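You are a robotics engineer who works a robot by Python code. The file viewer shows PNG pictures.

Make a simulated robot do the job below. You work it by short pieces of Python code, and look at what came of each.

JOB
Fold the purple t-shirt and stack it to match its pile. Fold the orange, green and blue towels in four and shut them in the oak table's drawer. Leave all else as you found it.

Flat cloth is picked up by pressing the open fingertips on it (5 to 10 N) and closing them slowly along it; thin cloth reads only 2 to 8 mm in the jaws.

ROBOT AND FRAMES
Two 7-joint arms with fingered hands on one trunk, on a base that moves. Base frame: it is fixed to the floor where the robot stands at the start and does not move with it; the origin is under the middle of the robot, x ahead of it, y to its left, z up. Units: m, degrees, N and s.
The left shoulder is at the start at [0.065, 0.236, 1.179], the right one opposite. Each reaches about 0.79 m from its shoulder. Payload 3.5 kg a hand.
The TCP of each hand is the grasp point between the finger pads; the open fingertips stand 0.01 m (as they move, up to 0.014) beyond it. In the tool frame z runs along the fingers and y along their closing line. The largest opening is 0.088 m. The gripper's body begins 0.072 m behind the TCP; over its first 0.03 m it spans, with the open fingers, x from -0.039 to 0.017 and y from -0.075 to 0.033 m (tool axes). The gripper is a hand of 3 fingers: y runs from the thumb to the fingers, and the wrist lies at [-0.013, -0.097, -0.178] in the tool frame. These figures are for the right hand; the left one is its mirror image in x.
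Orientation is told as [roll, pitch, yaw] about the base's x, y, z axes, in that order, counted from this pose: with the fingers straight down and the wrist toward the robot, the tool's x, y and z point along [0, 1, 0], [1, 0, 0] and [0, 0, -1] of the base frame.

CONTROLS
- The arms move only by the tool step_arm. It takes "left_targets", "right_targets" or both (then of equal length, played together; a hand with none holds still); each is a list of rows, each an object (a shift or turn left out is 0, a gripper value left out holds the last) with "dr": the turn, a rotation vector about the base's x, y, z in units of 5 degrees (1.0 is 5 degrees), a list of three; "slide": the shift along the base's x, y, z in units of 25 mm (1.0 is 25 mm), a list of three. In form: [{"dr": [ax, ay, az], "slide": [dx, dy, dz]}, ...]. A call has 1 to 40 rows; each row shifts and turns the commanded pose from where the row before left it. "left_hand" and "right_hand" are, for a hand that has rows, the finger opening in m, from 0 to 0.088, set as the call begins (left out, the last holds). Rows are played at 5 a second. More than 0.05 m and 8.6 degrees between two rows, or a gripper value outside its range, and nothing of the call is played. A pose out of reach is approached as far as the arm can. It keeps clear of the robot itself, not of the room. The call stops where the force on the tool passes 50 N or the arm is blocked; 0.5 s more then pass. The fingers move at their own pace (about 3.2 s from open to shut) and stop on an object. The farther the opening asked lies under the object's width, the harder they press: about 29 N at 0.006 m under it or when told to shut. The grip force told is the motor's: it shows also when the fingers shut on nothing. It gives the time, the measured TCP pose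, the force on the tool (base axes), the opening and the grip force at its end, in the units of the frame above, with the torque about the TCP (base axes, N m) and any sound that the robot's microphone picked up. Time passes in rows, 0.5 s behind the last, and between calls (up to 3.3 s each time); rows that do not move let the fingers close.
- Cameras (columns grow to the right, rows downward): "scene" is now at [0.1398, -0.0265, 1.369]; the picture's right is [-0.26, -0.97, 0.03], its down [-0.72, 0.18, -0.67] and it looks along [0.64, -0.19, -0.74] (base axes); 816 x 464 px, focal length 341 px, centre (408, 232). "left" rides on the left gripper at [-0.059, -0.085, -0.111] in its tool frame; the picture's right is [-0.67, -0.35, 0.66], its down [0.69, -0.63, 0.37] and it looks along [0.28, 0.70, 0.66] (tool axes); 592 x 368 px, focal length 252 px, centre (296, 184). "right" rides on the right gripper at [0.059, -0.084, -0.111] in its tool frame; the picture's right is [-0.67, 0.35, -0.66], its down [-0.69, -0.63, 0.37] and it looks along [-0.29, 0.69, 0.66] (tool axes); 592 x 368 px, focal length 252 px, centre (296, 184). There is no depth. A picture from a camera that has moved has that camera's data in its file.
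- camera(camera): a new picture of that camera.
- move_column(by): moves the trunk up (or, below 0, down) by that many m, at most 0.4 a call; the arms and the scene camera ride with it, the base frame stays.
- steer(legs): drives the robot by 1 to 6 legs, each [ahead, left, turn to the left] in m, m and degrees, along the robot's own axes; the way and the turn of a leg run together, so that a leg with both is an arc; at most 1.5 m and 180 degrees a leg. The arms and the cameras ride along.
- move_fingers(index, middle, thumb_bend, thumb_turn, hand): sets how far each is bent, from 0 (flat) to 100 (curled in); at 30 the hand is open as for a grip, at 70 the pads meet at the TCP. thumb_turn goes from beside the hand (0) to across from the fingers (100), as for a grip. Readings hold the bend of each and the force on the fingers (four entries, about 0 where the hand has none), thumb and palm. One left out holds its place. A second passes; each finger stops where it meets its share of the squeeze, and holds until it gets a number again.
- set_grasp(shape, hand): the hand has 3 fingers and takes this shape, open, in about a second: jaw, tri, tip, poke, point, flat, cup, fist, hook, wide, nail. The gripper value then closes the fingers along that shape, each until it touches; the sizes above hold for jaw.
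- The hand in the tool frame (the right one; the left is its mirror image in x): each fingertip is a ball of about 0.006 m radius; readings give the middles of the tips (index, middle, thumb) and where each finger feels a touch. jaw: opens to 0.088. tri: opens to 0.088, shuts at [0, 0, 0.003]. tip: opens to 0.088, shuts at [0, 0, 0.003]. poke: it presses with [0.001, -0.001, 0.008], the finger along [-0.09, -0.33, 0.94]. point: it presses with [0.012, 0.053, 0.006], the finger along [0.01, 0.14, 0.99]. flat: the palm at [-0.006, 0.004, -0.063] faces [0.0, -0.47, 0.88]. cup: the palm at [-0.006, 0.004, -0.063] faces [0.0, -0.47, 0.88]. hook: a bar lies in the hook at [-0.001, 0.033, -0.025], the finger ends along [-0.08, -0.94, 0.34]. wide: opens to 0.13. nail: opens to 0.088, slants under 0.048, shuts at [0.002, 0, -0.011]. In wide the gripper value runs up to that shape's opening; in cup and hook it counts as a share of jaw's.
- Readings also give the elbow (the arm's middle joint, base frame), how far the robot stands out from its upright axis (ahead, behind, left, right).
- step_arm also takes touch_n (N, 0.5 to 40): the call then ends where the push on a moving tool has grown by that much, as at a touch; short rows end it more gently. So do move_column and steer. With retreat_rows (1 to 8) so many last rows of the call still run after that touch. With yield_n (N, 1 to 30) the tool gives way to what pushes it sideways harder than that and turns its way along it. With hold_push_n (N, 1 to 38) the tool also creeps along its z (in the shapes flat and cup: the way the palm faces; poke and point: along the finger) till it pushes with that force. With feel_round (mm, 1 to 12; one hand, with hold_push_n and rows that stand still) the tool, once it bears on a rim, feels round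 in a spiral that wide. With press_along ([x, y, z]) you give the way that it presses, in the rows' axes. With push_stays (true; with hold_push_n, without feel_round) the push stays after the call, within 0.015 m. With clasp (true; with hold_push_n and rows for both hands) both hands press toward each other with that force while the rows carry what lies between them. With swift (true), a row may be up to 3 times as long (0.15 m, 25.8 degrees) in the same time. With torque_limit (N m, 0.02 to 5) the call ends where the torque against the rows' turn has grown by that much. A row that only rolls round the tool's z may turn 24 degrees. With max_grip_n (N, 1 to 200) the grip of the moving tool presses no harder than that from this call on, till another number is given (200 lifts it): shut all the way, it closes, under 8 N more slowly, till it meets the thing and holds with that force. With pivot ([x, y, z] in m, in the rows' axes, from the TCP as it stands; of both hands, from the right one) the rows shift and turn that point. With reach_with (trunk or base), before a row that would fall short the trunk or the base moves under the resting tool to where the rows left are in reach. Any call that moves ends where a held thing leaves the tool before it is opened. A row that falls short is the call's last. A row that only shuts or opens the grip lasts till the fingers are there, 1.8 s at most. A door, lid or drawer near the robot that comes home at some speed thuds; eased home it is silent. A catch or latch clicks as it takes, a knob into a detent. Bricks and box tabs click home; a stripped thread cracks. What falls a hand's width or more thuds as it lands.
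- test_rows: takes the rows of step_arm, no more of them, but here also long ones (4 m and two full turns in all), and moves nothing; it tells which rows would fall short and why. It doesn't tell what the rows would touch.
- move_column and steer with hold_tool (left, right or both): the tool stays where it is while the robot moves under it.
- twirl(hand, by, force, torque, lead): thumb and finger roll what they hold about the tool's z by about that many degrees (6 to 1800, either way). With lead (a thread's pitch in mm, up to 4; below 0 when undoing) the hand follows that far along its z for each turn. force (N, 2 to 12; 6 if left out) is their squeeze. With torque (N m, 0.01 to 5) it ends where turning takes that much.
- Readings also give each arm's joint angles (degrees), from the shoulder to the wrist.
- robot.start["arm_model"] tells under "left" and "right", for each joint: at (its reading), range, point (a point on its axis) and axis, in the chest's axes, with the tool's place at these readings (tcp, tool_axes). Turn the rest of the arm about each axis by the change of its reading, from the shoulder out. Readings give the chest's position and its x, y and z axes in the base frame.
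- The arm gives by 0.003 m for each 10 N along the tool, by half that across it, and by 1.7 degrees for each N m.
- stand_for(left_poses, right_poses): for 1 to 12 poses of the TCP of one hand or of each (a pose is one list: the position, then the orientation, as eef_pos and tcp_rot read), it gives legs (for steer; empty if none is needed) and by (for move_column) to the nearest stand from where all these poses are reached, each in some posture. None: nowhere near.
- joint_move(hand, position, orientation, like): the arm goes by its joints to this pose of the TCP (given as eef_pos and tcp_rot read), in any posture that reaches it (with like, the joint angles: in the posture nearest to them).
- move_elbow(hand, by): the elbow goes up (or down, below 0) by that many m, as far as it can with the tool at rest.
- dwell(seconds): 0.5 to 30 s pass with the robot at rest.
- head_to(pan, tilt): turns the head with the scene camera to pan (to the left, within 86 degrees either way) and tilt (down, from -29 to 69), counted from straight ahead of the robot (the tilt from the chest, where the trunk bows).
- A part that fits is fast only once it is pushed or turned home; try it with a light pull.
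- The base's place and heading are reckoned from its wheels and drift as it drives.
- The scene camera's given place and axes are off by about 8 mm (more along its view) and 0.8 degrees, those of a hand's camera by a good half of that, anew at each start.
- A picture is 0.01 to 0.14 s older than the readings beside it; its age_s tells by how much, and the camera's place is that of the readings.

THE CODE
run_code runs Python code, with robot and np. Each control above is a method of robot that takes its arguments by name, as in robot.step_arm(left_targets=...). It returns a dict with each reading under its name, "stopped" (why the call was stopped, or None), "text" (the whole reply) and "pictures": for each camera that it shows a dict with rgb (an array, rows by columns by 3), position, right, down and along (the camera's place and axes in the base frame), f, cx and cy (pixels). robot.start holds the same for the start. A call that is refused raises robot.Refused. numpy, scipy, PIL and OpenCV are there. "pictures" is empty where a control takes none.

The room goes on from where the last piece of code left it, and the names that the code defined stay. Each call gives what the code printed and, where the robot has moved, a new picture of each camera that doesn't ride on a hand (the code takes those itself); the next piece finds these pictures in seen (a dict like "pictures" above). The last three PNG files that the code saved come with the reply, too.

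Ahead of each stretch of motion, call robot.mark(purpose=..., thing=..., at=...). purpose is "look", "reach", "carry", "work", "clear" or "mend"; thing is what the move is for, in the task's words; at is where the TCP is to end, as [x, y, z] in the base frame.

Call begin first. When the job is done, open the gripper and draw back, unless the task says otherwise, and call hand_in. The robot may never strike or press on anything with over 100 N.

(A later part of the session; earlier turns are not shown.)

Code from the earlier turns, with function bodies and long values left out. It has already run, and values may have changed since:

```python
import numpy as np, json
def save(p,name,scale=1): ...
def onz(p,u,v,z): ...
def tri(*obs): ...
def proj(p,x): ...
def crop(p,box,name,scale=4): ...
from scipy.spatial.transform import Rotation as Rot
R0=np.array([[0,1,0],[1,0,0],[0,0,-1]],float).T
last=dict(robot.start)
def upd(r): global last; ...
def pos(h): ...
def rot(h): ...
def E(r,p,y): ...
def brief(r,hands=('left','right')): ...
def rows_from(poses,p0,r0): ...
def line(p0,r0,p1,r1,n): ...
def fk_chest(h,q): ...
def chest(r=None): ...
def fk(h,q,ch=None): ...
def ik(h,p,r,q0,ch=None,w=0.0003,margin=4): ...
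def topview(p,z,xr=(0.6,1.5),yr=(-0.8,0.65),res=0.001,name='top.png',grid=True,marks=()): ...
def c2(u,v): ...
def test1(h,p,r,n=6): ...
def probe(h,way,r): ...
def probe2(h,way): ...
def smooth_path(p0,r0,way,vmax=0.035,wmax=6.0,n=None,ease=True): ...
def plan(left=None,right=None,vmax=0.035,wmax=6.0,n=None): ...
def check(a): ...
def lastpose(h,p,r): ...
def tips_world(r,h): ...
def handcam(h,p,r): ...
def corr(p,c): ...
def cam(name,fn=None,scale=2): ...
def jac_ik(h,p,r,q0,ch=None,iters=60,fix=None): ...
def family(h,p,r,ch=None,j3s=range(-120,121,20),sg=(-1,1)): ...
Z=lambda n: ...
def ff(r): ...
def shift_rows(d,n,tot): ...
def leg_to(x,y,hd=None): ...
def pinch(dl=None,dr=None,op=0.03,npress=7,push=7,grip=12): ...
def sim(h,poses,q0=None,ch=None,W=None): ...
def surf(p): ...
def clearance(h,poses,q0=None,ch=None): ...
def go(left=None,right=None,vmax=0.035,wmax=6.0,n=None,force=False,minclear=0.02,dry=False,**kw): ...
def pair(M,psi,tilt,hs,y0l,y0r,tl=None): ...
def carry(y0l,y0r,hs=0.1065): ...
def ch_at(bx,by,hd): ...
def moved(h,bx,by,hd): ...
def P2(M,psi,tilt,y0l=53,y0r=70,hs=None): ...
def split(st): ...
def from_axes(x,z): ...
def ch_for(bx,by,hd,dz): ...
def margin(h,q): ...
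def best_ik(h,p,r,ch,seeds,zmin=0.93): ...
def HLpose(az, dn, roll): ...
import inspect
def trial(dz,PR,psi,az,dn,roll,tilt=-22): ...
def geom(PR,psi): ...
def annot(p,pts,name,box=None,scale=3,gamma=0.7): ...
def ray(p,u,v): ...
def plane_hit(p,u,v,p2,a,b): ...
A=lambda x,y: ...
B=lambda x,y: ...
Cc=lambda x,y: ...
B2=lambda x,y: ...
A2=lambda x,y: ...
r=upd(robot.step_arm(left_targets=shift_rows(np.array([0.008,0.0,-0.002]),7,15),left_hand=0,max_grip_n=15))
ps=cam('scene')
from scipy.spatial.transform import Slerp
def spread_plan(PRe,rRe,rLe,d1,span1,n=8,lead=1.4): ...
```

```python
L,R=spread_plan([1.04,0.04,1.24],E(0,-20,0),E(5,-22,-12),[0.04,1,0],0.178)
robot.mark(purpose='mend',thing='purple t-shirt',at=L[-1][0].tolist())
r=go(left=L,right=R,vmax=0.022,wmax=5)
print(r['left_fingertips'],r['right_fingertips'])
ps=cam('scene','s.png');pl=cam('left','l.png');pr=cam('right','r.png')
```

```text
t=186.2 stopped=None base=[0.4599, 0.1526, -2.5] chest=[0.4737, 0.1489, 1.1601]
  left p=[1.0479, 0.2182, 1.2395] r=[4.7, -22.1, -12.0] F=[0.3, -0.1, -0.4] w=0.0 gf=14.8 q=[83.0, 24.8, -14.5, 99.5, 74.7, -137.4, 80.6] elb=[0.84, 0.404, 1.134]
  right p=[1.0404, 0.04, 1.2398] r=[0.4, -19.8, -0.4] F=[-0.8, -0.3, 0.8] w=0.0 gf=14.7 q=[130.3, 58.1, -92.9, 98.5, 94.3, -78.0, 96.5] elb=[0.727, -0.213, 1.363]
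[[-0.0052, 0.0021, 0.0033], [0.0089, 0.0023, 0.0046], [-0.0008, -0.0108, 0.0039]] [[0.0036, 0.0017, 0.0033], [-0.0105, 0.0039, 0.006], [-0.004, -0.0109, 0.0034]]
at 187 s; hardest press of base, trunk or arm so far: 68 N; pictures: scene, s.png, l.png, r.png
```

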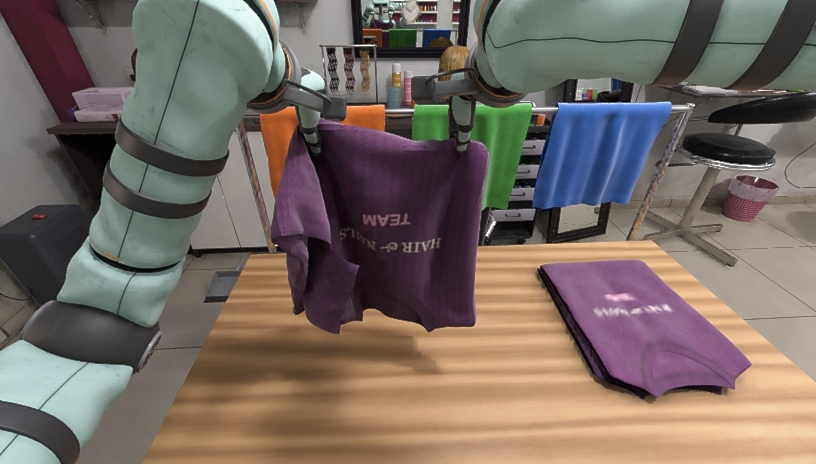

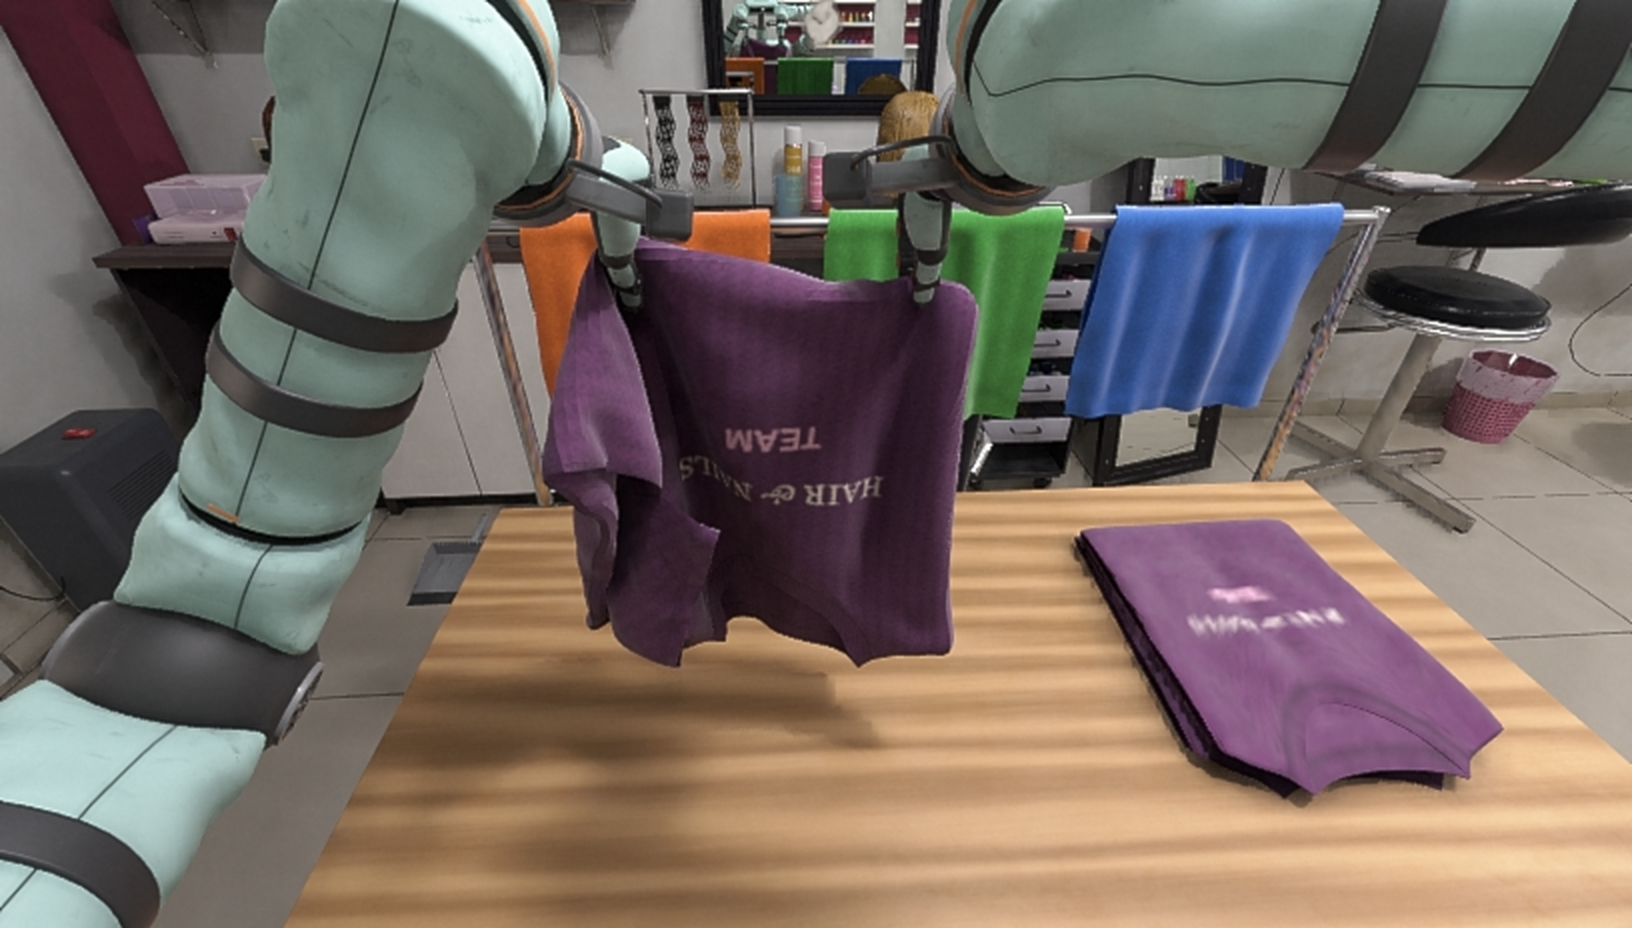

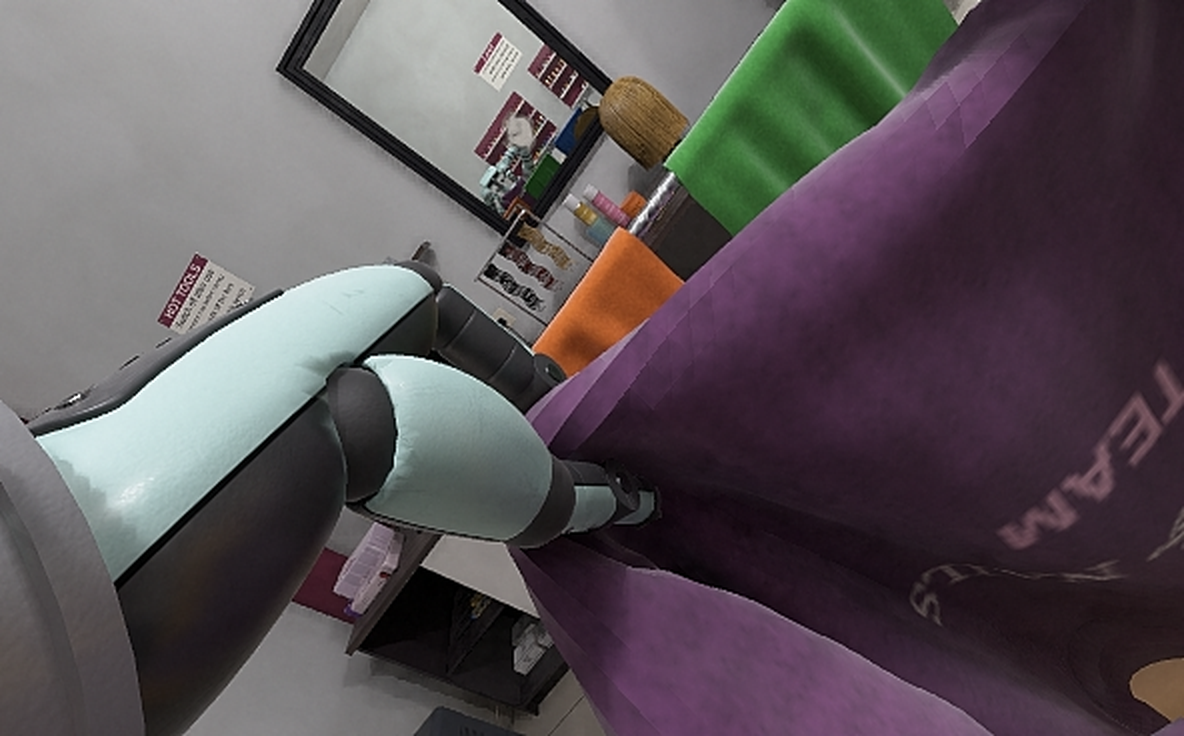

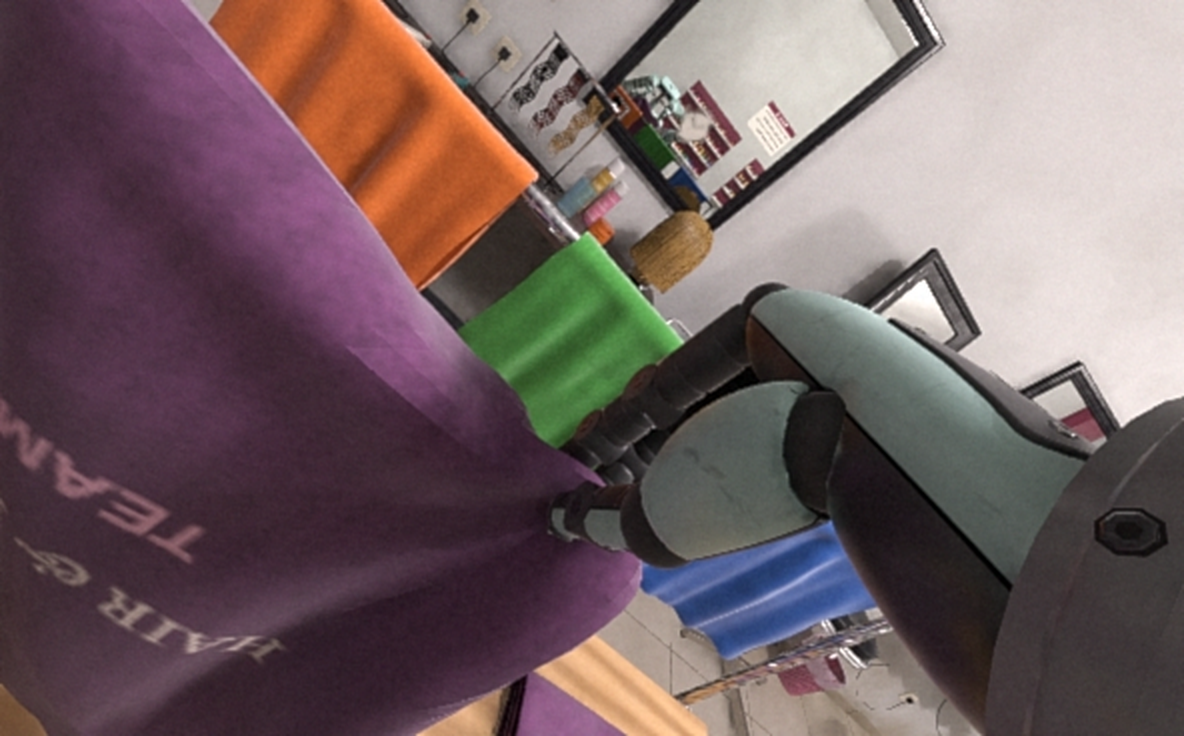

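```python
annot(ps,[],'a.png',(255,105,505,350),5,0.55)
annot(ps,[],'b.png',(350,0,440,50),10,0.7)
```

```text
at 187 s; hardest press of base, trunk or arm so far: 68 N; pictures: a.png, b.png
```

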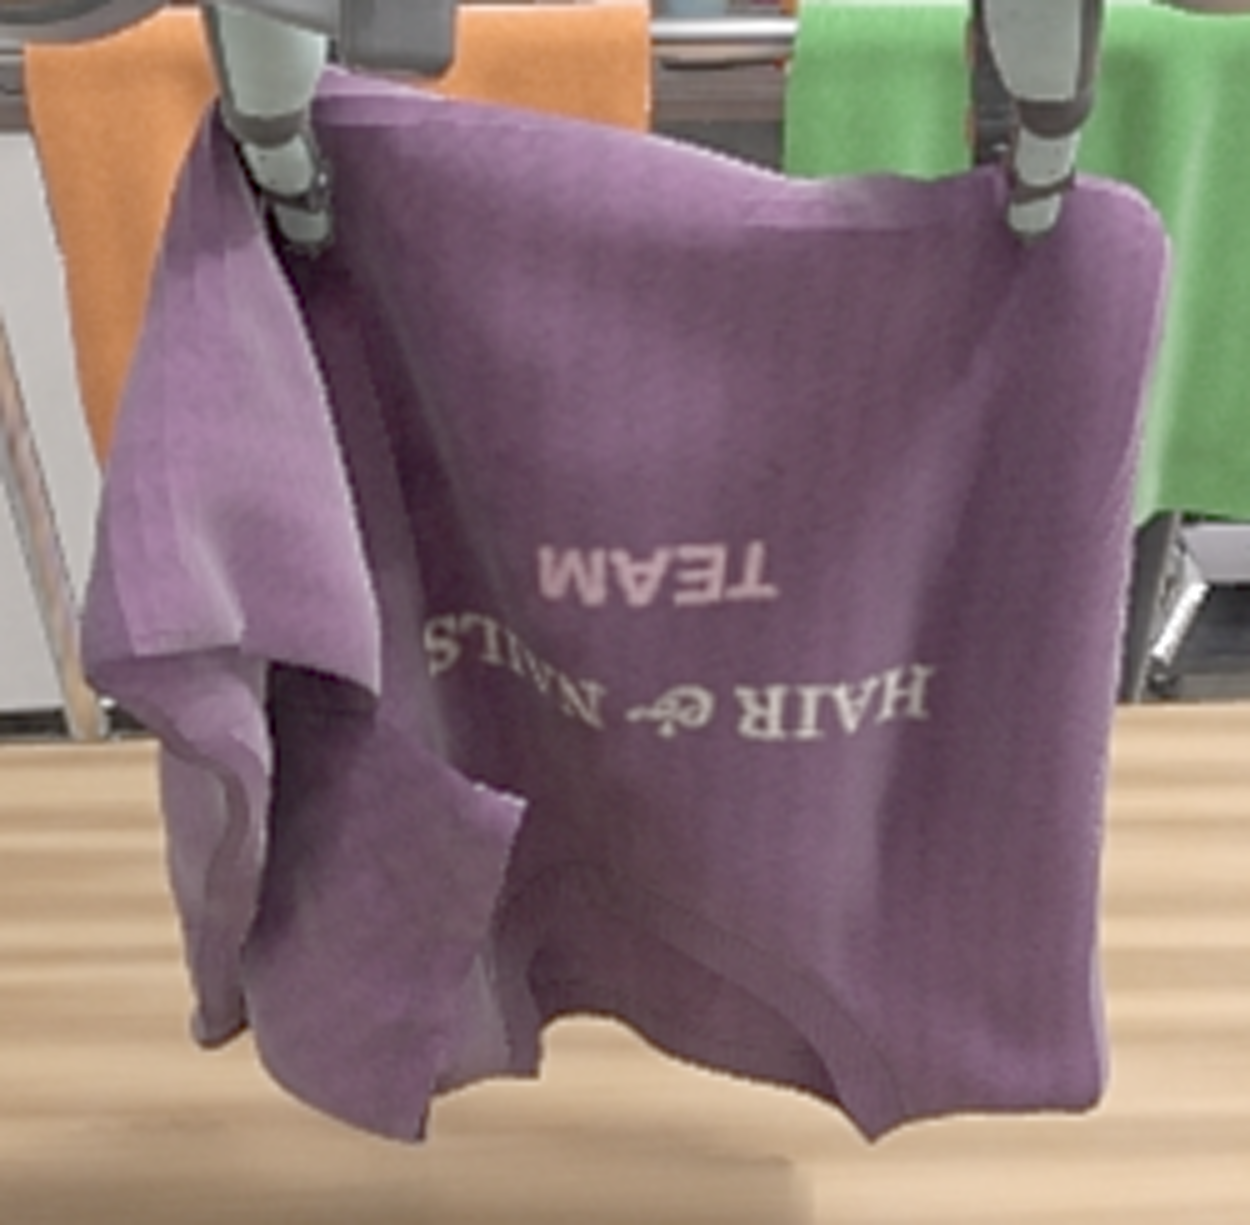

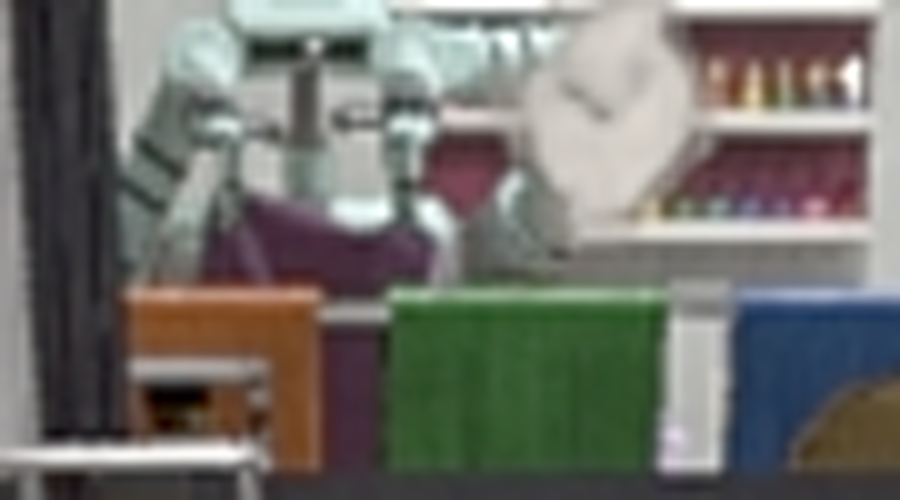

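```python
def onx(p,u,v,x):
    d=ray(p,u,v);return p['position']+d*(x-p['position'][0])/d[0]
A=lambda x,y:(255+x/5,105+y/5)
for nm,xy in dict(neckR=(872,1140),shR=(1100,1105),neckL=(540,1075),foldR=(1165,215),foldmid=(780,180),foldL=(330,70)).items():
    print(nm,onx(ps,*A(*xy),1.045).round(3))
fam=family('left',np.array(last['left_joint angles'])) if False else None
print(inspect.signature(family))
# lay-down simulation at low trunk, base 0.12 then 0.26
def pairpath(xs,zs,pitches,yl=0.198,yr=0.02):
    L=[(np.array([x+0.008,yl-0.044*(x-1.0),z+0.0]),E(3,p,-10)) for x,z,p in zip(xs,zs,pitches)]
    R=[(np.array([x,yr-0.044*(x-1.0),z]),E(0,p,0)) for x,z,p in zip(xs,zs,pitches)]
    return L,R
for bx,dz,xs,zs in ((0.12,0,[0.70,0.72,0.86],[1.2,1.12,1.0]),(0.24,0.17,[0.72,0.73,0.87],[1.2,1.12,1.0]),(0.24,0,[0.87,0.97,1.02],[1.0,0.9,0.84])):
    L,R=pairpath(xs,zs,[-15,-15,-15])
    ch=ch_for(bx,0.13,-2.5,dz)
    for h,w in (('left',L),('right',R)):
        q0=[130,58,-92,98,94,-78,96]
        ps_=[w[0]]*4+smooth_path(w[0][0],w[0][1],w[1:])
        m,who,o=clearance(h,ps_,q0,ch);print(bx,dz,h,round(m,2),o[4][0].round(),o[4][1].round(2),o[-1][0].round(),round(max(x[3] for x in o[3:]),3))
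```

```text
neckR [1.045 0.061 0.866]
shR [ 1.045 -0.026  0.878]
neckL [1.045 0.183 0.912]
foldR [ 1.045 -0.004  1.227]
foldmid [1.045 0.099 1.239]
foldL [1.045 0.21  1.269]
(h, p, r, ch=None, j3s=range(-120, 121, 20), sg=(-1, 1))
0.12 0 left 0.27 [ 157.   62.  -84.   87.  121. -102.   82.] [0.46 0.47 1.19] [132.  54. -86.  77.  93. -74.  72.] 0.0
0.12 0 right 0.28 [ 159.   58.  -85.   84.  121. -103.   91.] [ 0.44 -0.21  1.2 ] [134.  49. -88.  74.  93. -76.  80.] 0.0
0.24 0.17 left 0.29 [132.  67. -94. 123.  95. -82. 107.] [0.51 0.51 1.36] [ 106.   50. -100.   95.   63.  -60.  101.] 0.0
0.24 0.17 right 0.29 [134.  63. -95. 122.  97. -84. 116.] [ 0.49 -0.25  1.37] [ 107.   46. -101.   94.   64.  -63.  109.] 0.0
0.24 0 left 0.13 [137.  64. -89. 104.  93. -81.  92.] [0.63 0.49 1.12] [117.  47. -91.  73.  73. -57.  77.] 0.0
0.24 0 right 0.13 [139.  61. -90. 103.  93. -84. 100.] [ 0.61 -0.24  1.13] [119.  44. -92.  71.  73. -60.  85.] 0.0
at 187 s; hardest press of base, trunk or arm so far: 68 N; pictures: none, as the robot has not moved
```

```python
robot.mark(purpose='mend',thing='purple t-shirt',at=[0.83,0.11,1.24])
r=upd(robot.move_elbow(hand='left',by=0.22));brief(r)
r=upd(robot.steer(legs=[leg_to(0.25,0.13)]));brief(r)
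L,R=pairpath([0.745,0.715],[1.22,1.175],[-16,-12])
go(left=L,right=R,dry=True)
```

```text
t=188.6 stopped=None base=[0.4599, 0.1526, -2.5] chest=[0.4733, 0.149, 1.1594]
  left p=[1.0469, 0.2181, 1.2399] r=[4.7, -22.1, -11.9] F=[-1.9, 0.0, 1.2] w=0.0 gf=14.5 q=[128.4, 60.5, -90.9, 101.1, 90.1, -75.3, 89.3] elb=[0.754, 0.502, 1.355]
  right p=[1.0402, 0.0402, 1.2396] r=[0.4, -19.8, -0.4] F=[-1.0, -0.3, 0.3] w=0.0 gf=15.1 q=[130.5, 58.0, -93.1, 98.4, 94.4, -77.8, 96.4] elb=[0.727, -0.212, 1.363]
t=191.0 stopped=None base=[0.2541, 0.127, -2.2] chest=[0.2647, 0.1261, 1.1596]
  left p=[0.8384, 0.1971, 1.2405] r=[4.7, -22.2, -11.8] F=[-0.8, 0.5, 1.5] w=0.0 gf=15.3 q=[128.2, 60.4, -90.7, 101.0, 90.1, -75.3, 89.1] elb=[0.546, 0.48, 1.355]
  right p=[0.8327, 0.0191, 1.2399] r=[0.3, -20.0, -0.1] F=[-0.8, 0.5, -0.2] w=0.0 gf=14.9 q=[130.5, 58.0, -93.2, 98.4, 94.0, -77.7, 96.5] elb=[0.521, -0.234, 1.363]
clear left 0.515 (0, np.float64(0.8)) end q [133.  68. -94. 125. 100. -83. 106.] elbow [0.518 0.512 1.363] maxerr 0.0
clear right 0.518 (1, np.float64(1.0)) end q [136.  63. -96. 123. 101. -85. 116.] elbow [ 0.496 -0.249  1.378] maxerr 0.0
rows 6 ok True
at 191 s; hardest press of base, trunk or arm so far: 68 N; pictures: scene
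```

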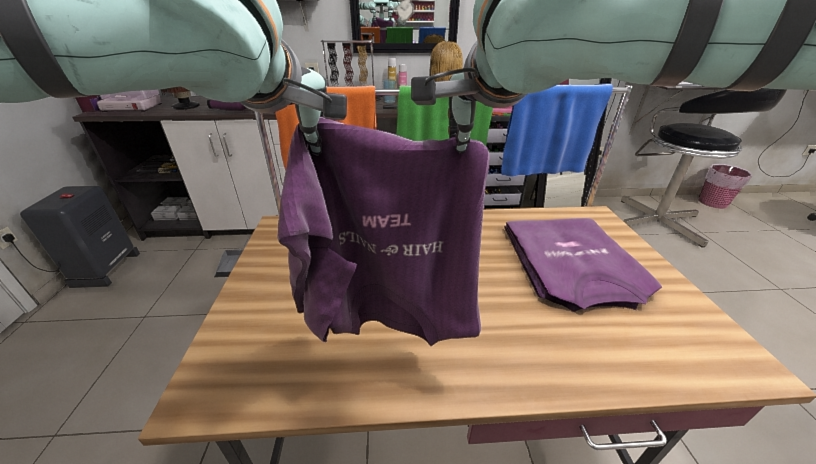

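```python
L,R=pairpath([0.745,0.72,0.755,0.86],[1.215,1.16,1.085,0.985],[-16,-12,-10,-8])
L=[(p+[0,0,-0.02],r_) for p,r_ in L]
robot.mark(purpose='mend',thing='purple t-shirt',at=R[-1][0].tolist())
r=go(left=L,right=R,vmax=0.025)
r=upd(robot.move_column(by=-0.17,hold_tool='both'));brief(r)
ps=cam('scene','s.png')
```

```text
t=195.8 stopped=None base=[0.2543, 0.127, -2.2] chest=[0.2674, 0.126, 1.1594]
  left p=[0.8696, 0.2042, 0.9647] r=[3.2, -7.9, -9.9] F=[-2.0, -0.4, 1.1] w=0.0 gf=15.8 q=[103.7, 49.0, -100.8, 96.0, 68.6, -61.2, 98.3] elb=[0.611, 0.458, 1.238]
  right p=[0.8615, 0.0259, 0.9842] r=[-0.2, -7.8, 0.2] F=[-1.2, 0.8, 0.8] w=0.0 gf=15.3 q=[107.2, 46.2, -101.0, 95.1, 73.4, -65.1, 105.5] elb=[0.59, -0.212, 1.252]
t=199.1 stopped=None base=[0.2543, 0.127, -2.2] chest=[0.3444, 0.1234, 0.9684]
  left p=[0.8683, 0.2039, 0.9658] r=[3.2, -8.1, -9.9] F=[-0.2, 0.4, 0.3] w=0.0 gf=15.7 q=[139.3, 66.1, -90.6, 109.2, 101.0, -84.7, 94.1] elb=[0.632, 0.492, 1.129]
  right p=[0.8598, 0.0266, 0.9864] r=[-0.2, -8.0, 0.2] F=[-0.4, -0.2, -1.2] w=0.0 gf=15.4 q=[143.6, 61.9, -92.1, 105.7, 105.1, -87.6, 101.4] elb=[0.607, -0.244, 1.146]
at 199 s; hardest press of base, trunk or arm so far: 68 N; pictures: scene, s.png
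```

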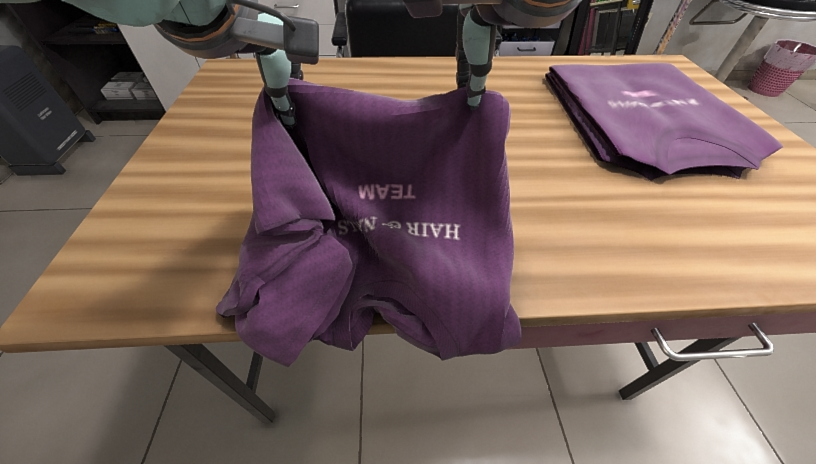

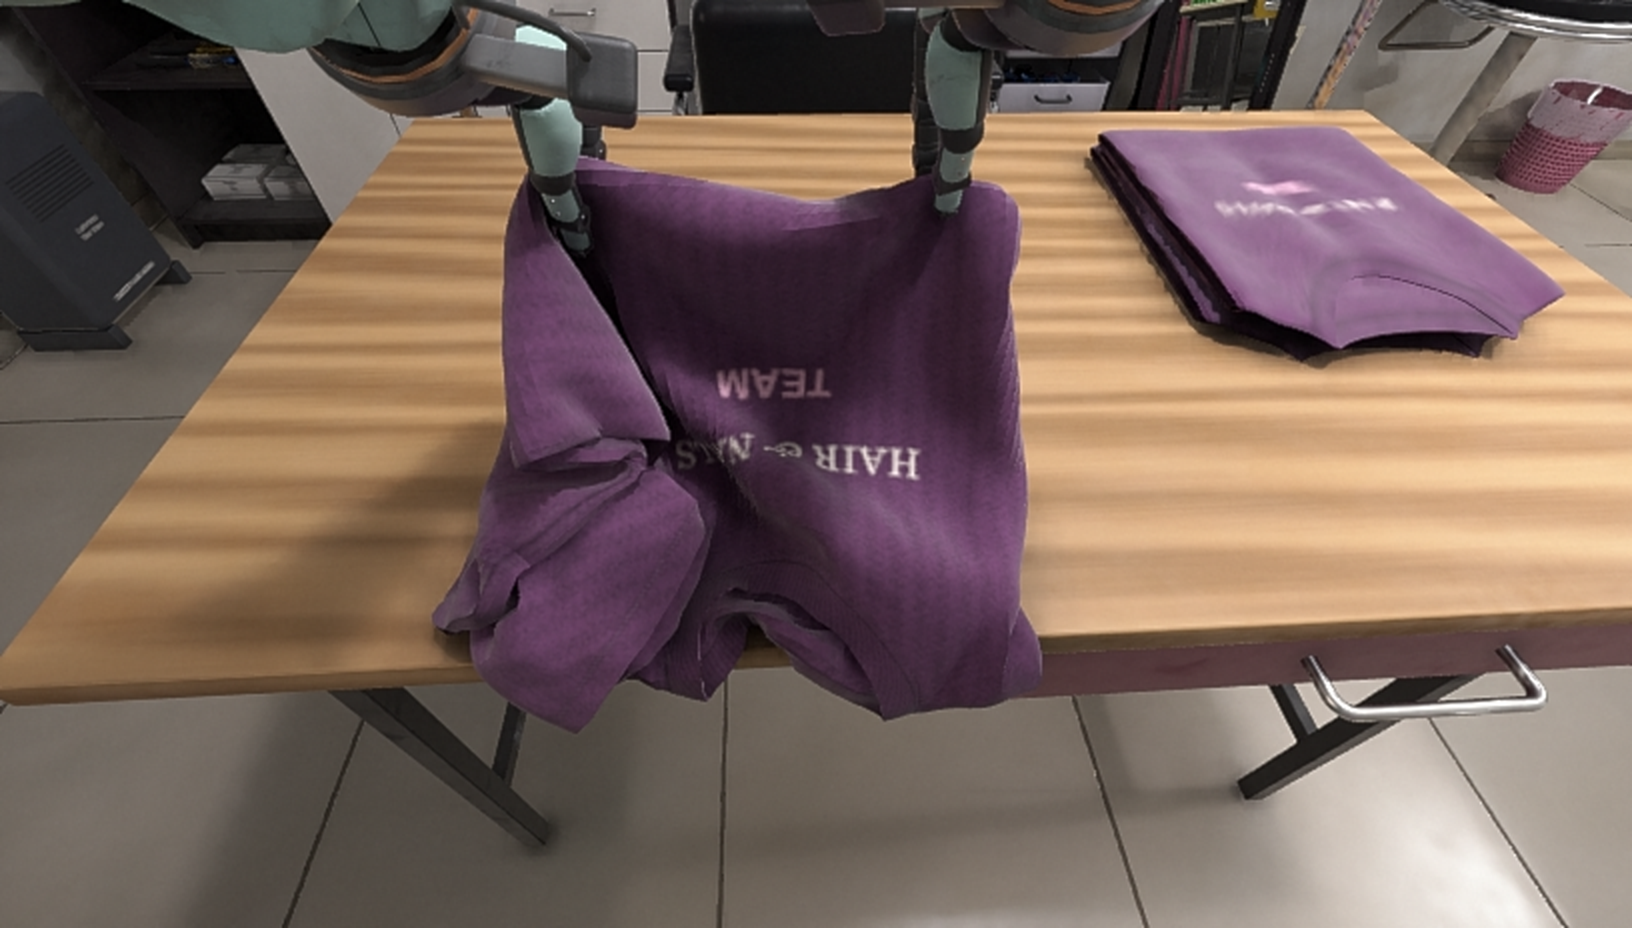

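```python
L,R=pairpath([0.95,1.005,1.03],[0.915,0.865,0.838],[-2,6,12])
L=[(p+d,r_) for (p,r_),d in zip(L,([-0.01,0,-0.012],[-0.02,0,-0.003],[-0.024,0,0.0]))]
robot.mark(purpose='mend',thing='purple t-shirt',at=R[-1][0].tolist())
r=go(left=L,right=R,vmax=0.025)
ps=cam('scene','s.png');topview(ps,0.82,(0.62,1.15),(-0.15,0.45),0.0006,'top.png');
```

```text
t=203.4 stopped=None base=[0.2543, 0.127, -2.2] chest=[0.346, 0.1235, 0.9682]
  left p=[1.0147, 0.1958, 0.8368] r=[2.8, 12.0, -10.1] F=[-0.3, -1.4, 0.4] w=0.0 gf=15.3 q=[119.8, 35.9, -86.1, 46.6, 113.3, -82.6, 53.0] elb=[0.71, 0.364, 1.026]
  right p=[1.0343, 0.0191, 0.8365] r=[0.1, 12.0, -0.1] F=[-1.9, 0.0, 1.8] w=0.0 gf=14.9 q=[120.3, 18.0, -82.0, 11.7, 115.7, -84.1, 42.8] elb=[0.69, -0.052, 1.0059]
at 204 s; hardest press of base, trunk or arm so far: 68 N; pictures: scene, s.png, top.png
```

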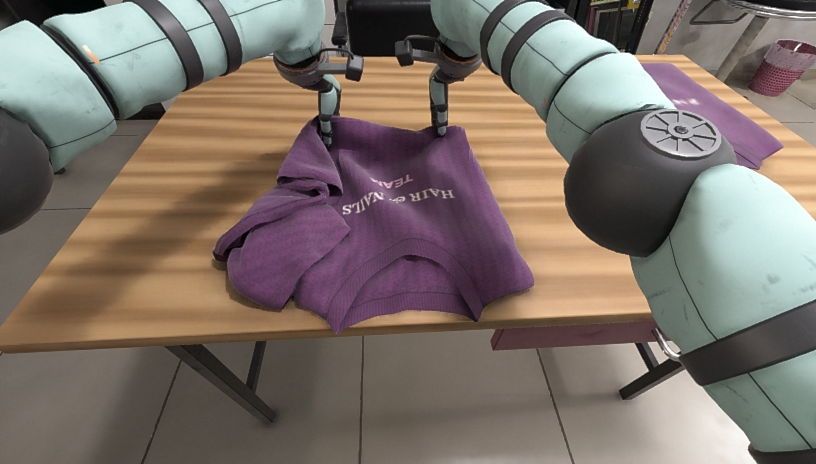

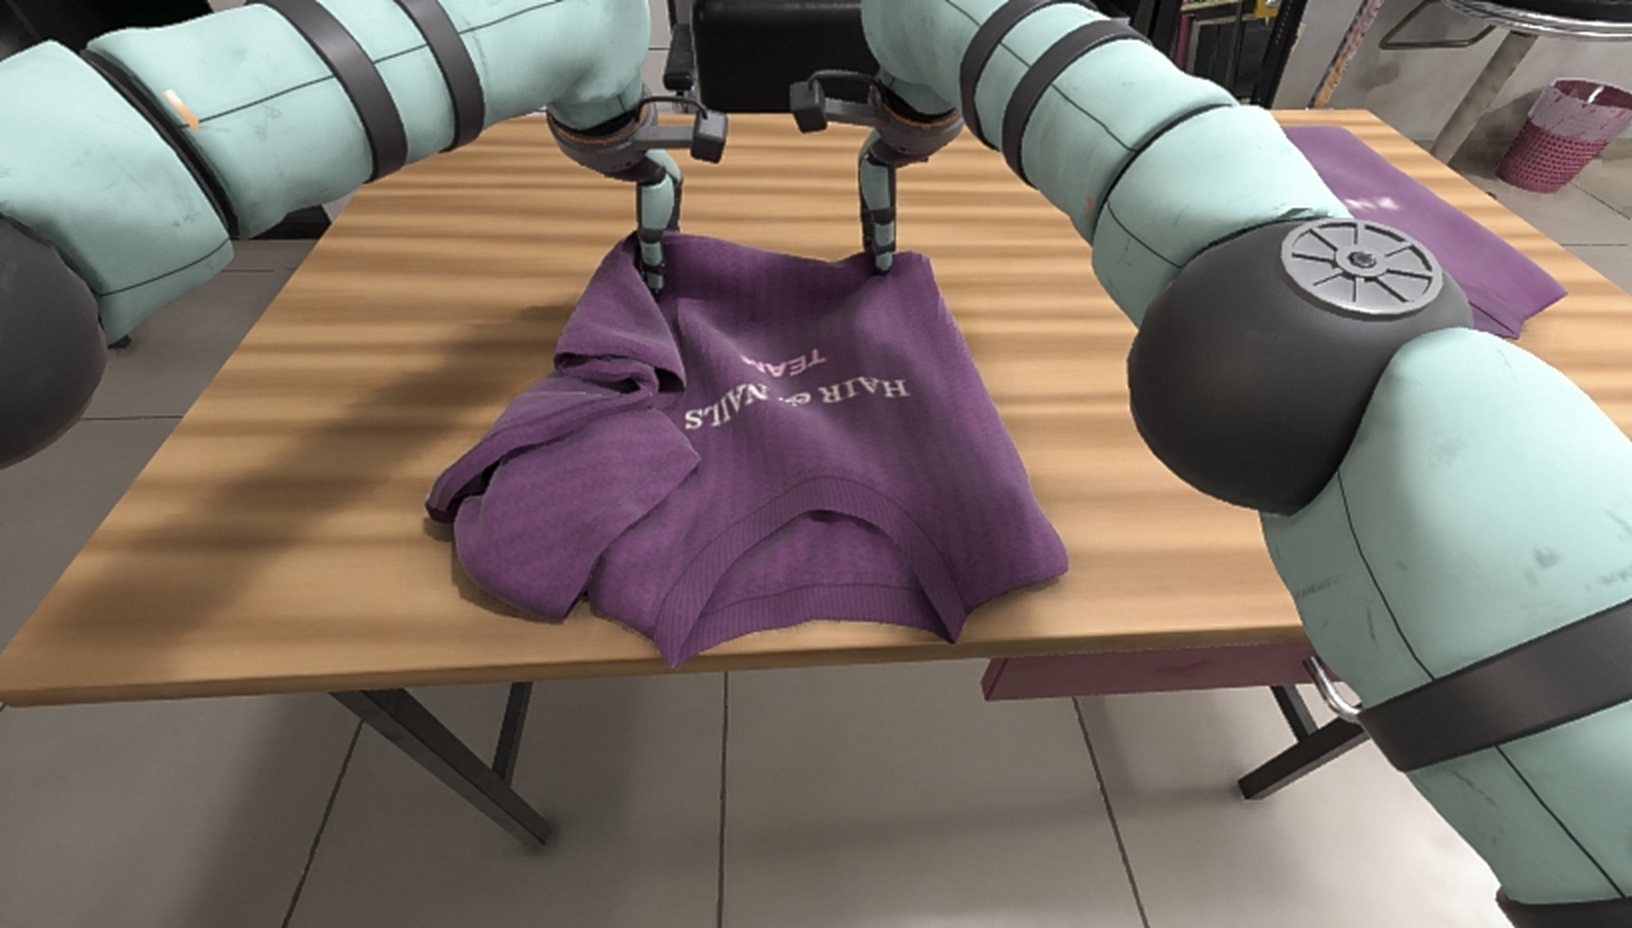

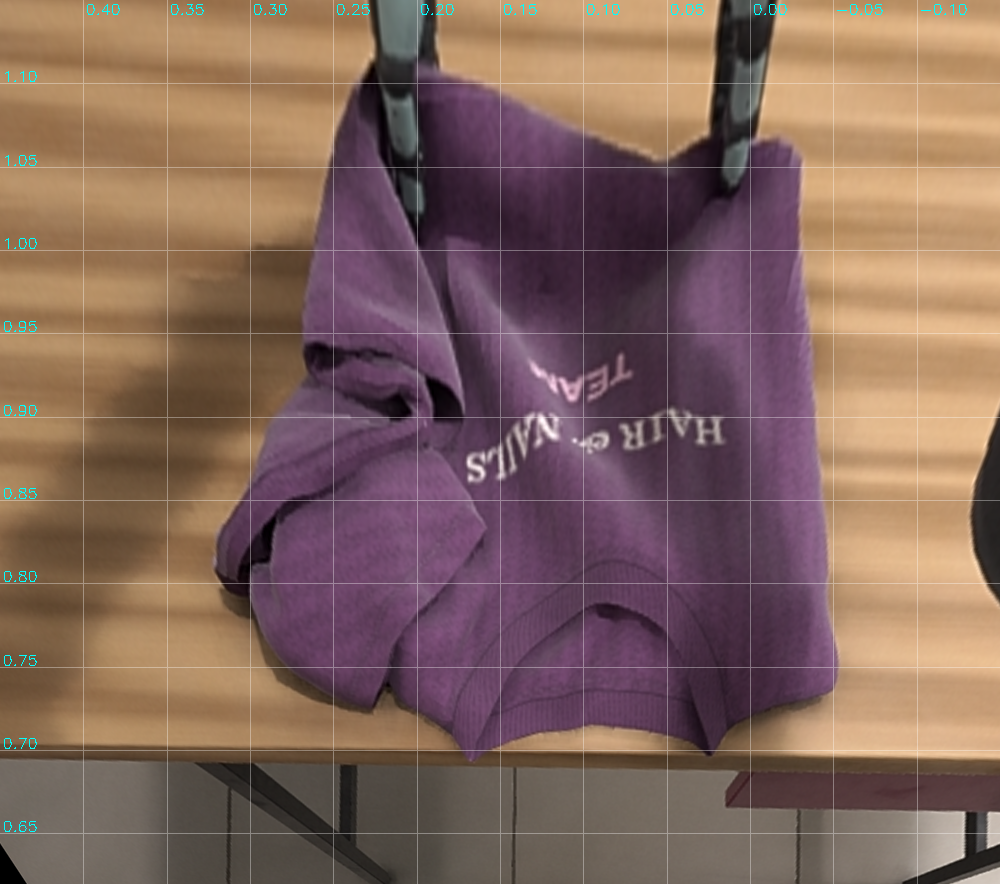

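```python
robot.mark(purpose='mend',thing='purple t-shirt',at=[0.755,-0.03,0.885])
r=upd(robot.step_arm(left_targets=shift_rows(np.array([0.004,0,0.004]),4,5),right_targets=shift_rows(np.array([0.004,0,0.004]),4,5),left_hand=0.04,right_hand=0.04));brief(r)
L=[(pos('left')+[0.0,0,0.05],E(3,4,-8)),(np.array([0.92,0.215,0.94]),E(0,-2,5)),(np.array([0.76,0.235,0.895]),E(0,0,15))]
R=[(pos('right')+[0.0,0,0.05],E(0,4,0)),(np.array([0.92,-0.01,0.93]),E(0,-2,12)),(np.array([0.755,-0.03,0.885]),E(0,0,25))]
go(left=L,right=R,dry=True)
r=go(left=L,right=R)
ps=cam('scene','s.png');pl=cam('left','l.png');pr=cam('right','r.png')
```

```text
t=205.0 stopped=None base=[0.2543, 0.127, -2.2] chest=[0.3461, 0.1235, 0.9682]
  left p=[1.0187, 0.1959, 0.841] r=[2.8, 12.0, -10.1] F=[-1.4, 0.0, -1.1] w=0.0392 gf=0.0 q=[120.0, 34.7, -85.5, 43.8, 113.8, -83.2, 51.5] elb=[0.71, 0.358, 1.026]
  right p=[1.034, 0.0186, 0.8371] r=[0.1, 12.1, -0.1] F=[-1.2, -0.1, 1.3] w=0.04 gf=0.1 q=[120.4, 18.0, -82.0, 11.7, 115.7, -84.4, 42.8] elb=[0.69, -0.052, 1.007]
clear left 0.171 (0, np.float64(0.0)) end q [ 148.   67. -103.  131.  112.  -98.  140.] elbow [0.619 0.495 1.152] maxerr 0.0001
clear right 0.16 (0, np.float64(0.0)) end q [126.  85. -85. 133. 101. -71.  75.] elbow [ 0.556 -0.344  1.081] maxerr 0.0001
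rows 13 ok True
t=208.7 stopped=None base=[0.2543, 0.127, -2.2] chest=[0.3449, 0.1229, 0.9669]
  left p=[0.7602, 0.2346, 0.8949] r=[0.1, 0.3, 15.1] F=[-1.2, 0.4, 0.6] w=0.0392 gf=0.1 q=[150.0, 67.4, -104.5, 130.9, 112.5, -96.5, 138.7] elb=[0.61, 0.494, 1.157]
  right p=[0.7506, -0.0319, 0.8844] r=[0.0, -0.2, 24.7] F=[0.1, 0.7, 1.7] w=0.0392 gf=0.0 q=[124.8, 85.3, -82.2, 133.9, 101.5, -73.1, 77.0] elb=[0.551, -0.348, 1.077]
at 209 s; hardest press of base, trunk or arm so far: 68 N; pictures: scene, s.png, l.png, r.png
```

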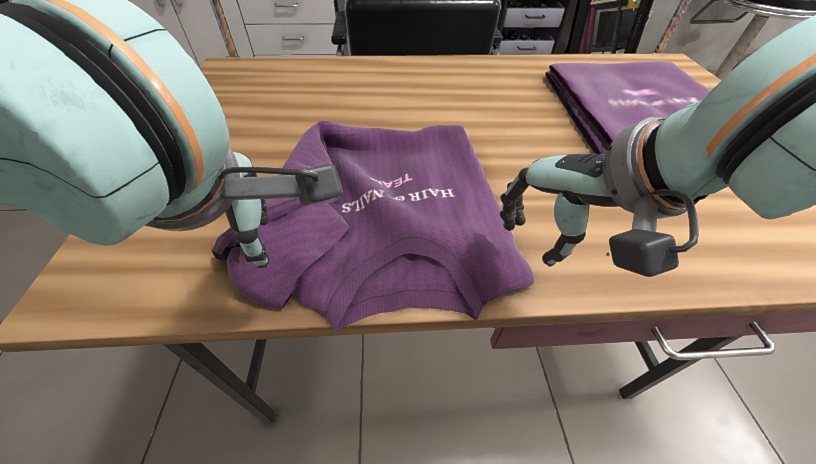

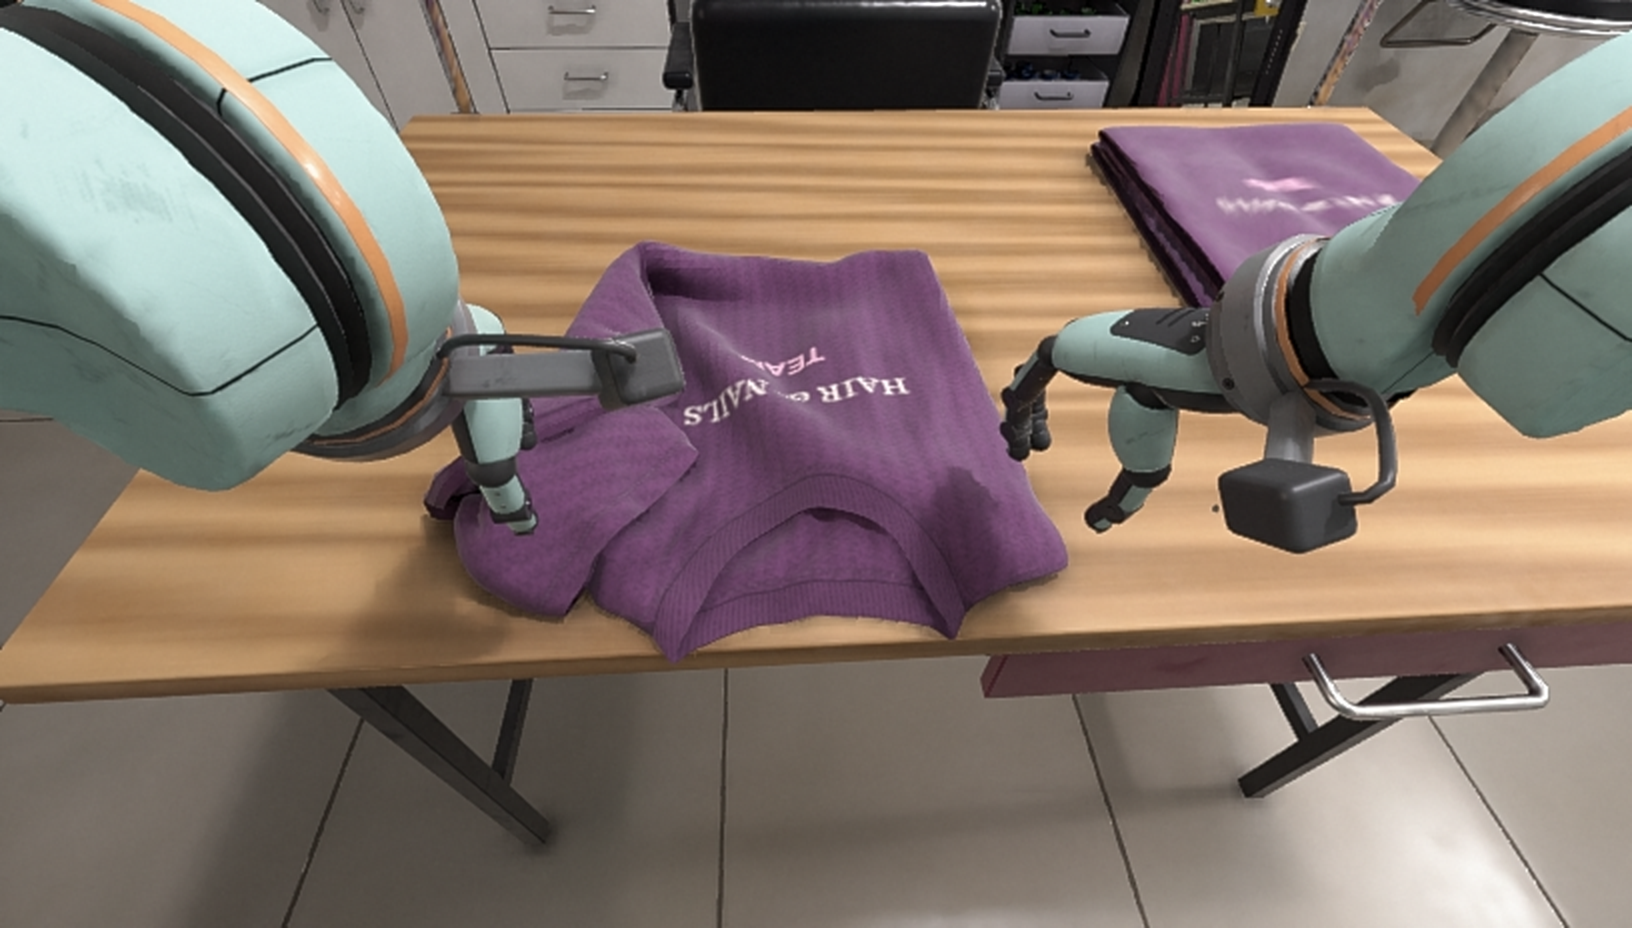

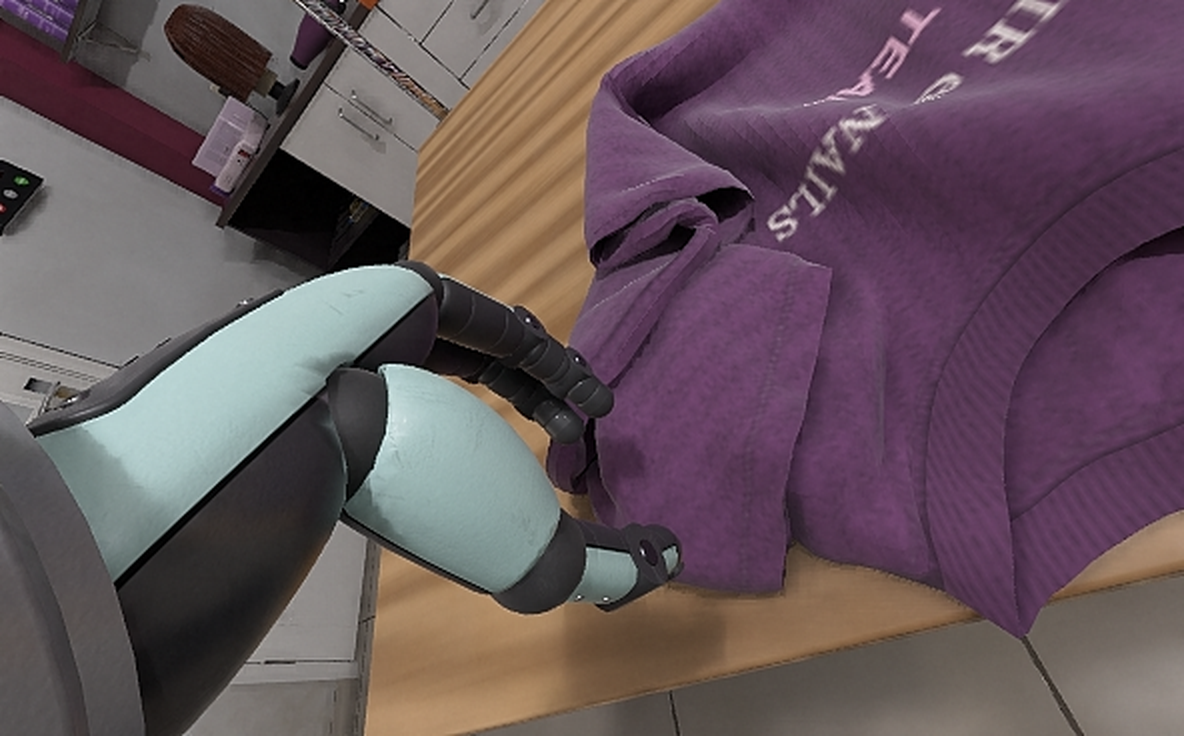

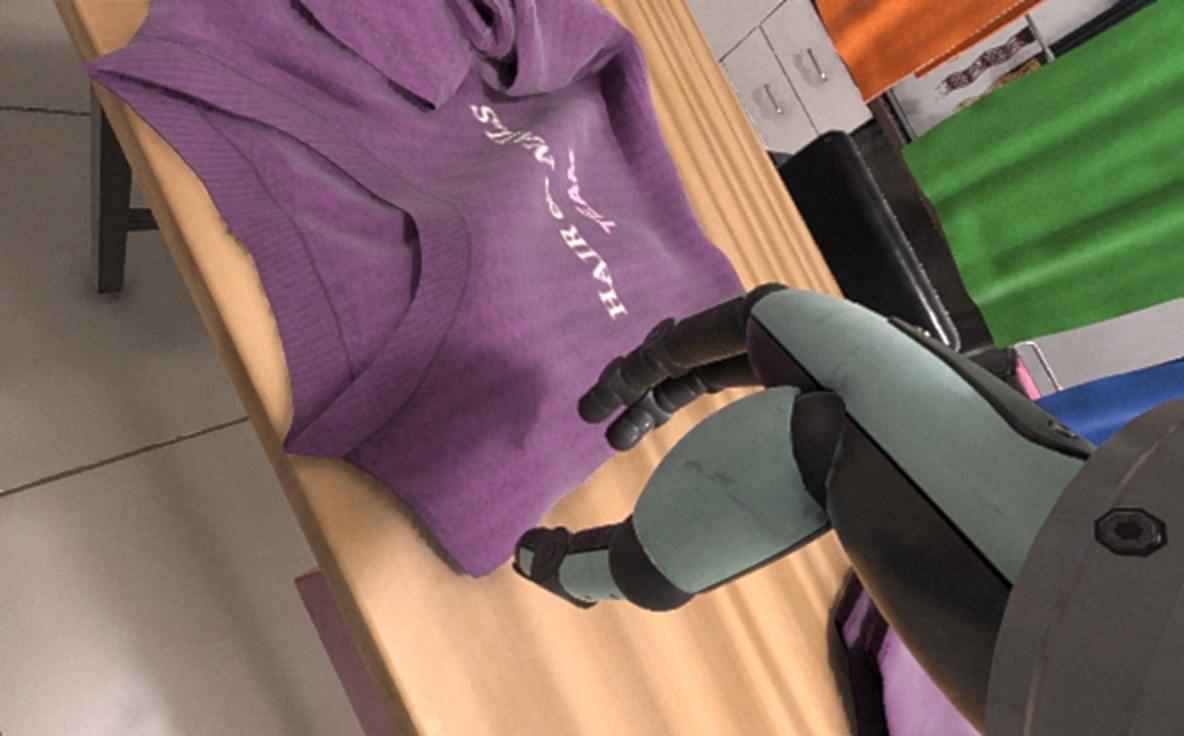

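```python
h2=lambda p,x,y:(p,x/2,y/2)
print('cuff top',tri(h2(ps,565,617),h2(pl,783,594)))
print('cuff low',tri(h2(ps,697,452),h2(pl,831,268),h2(pr,436,107)))
print('neckL',tri(h2(ps,676,660),h2(pl,1025,637),h2(pr,86,68)))
print('neckR',tri(h2(ps,955,638),h2(pr,285,450)))
print('shR',tri(h2(ps,1066,572),h2(pr,478,576)))
topview(pl,0.81,(0.68,0.98),(0.1,0.38),0.0003,'a.png');topview(pr,0.812,(0.68,0.98),(-0.12,0.16),0.0003,'b.png');
```

```text
Traceback (most recent call last):
  File "code97", line 2, in <module>
    print('cuff top',tri(h2(ps,565,617),h2(pl,783,594)))
                     ~~~^^^^^^^^^^^^^^^^^^^^^^^^^^^^^^^
  File "code2", line 11, in tri
    o,d=ray(p,u,v);M=np.eye(3)-np.outer(d,d);A+=M;b+=M@o;rs.append((o,d))
    ^^^
ValueError: too many values to unpack (expected 2)
at 209 s; hardest press of base, trunk or arm so far: 68 N; pictures: none, as the robot has not moved
```

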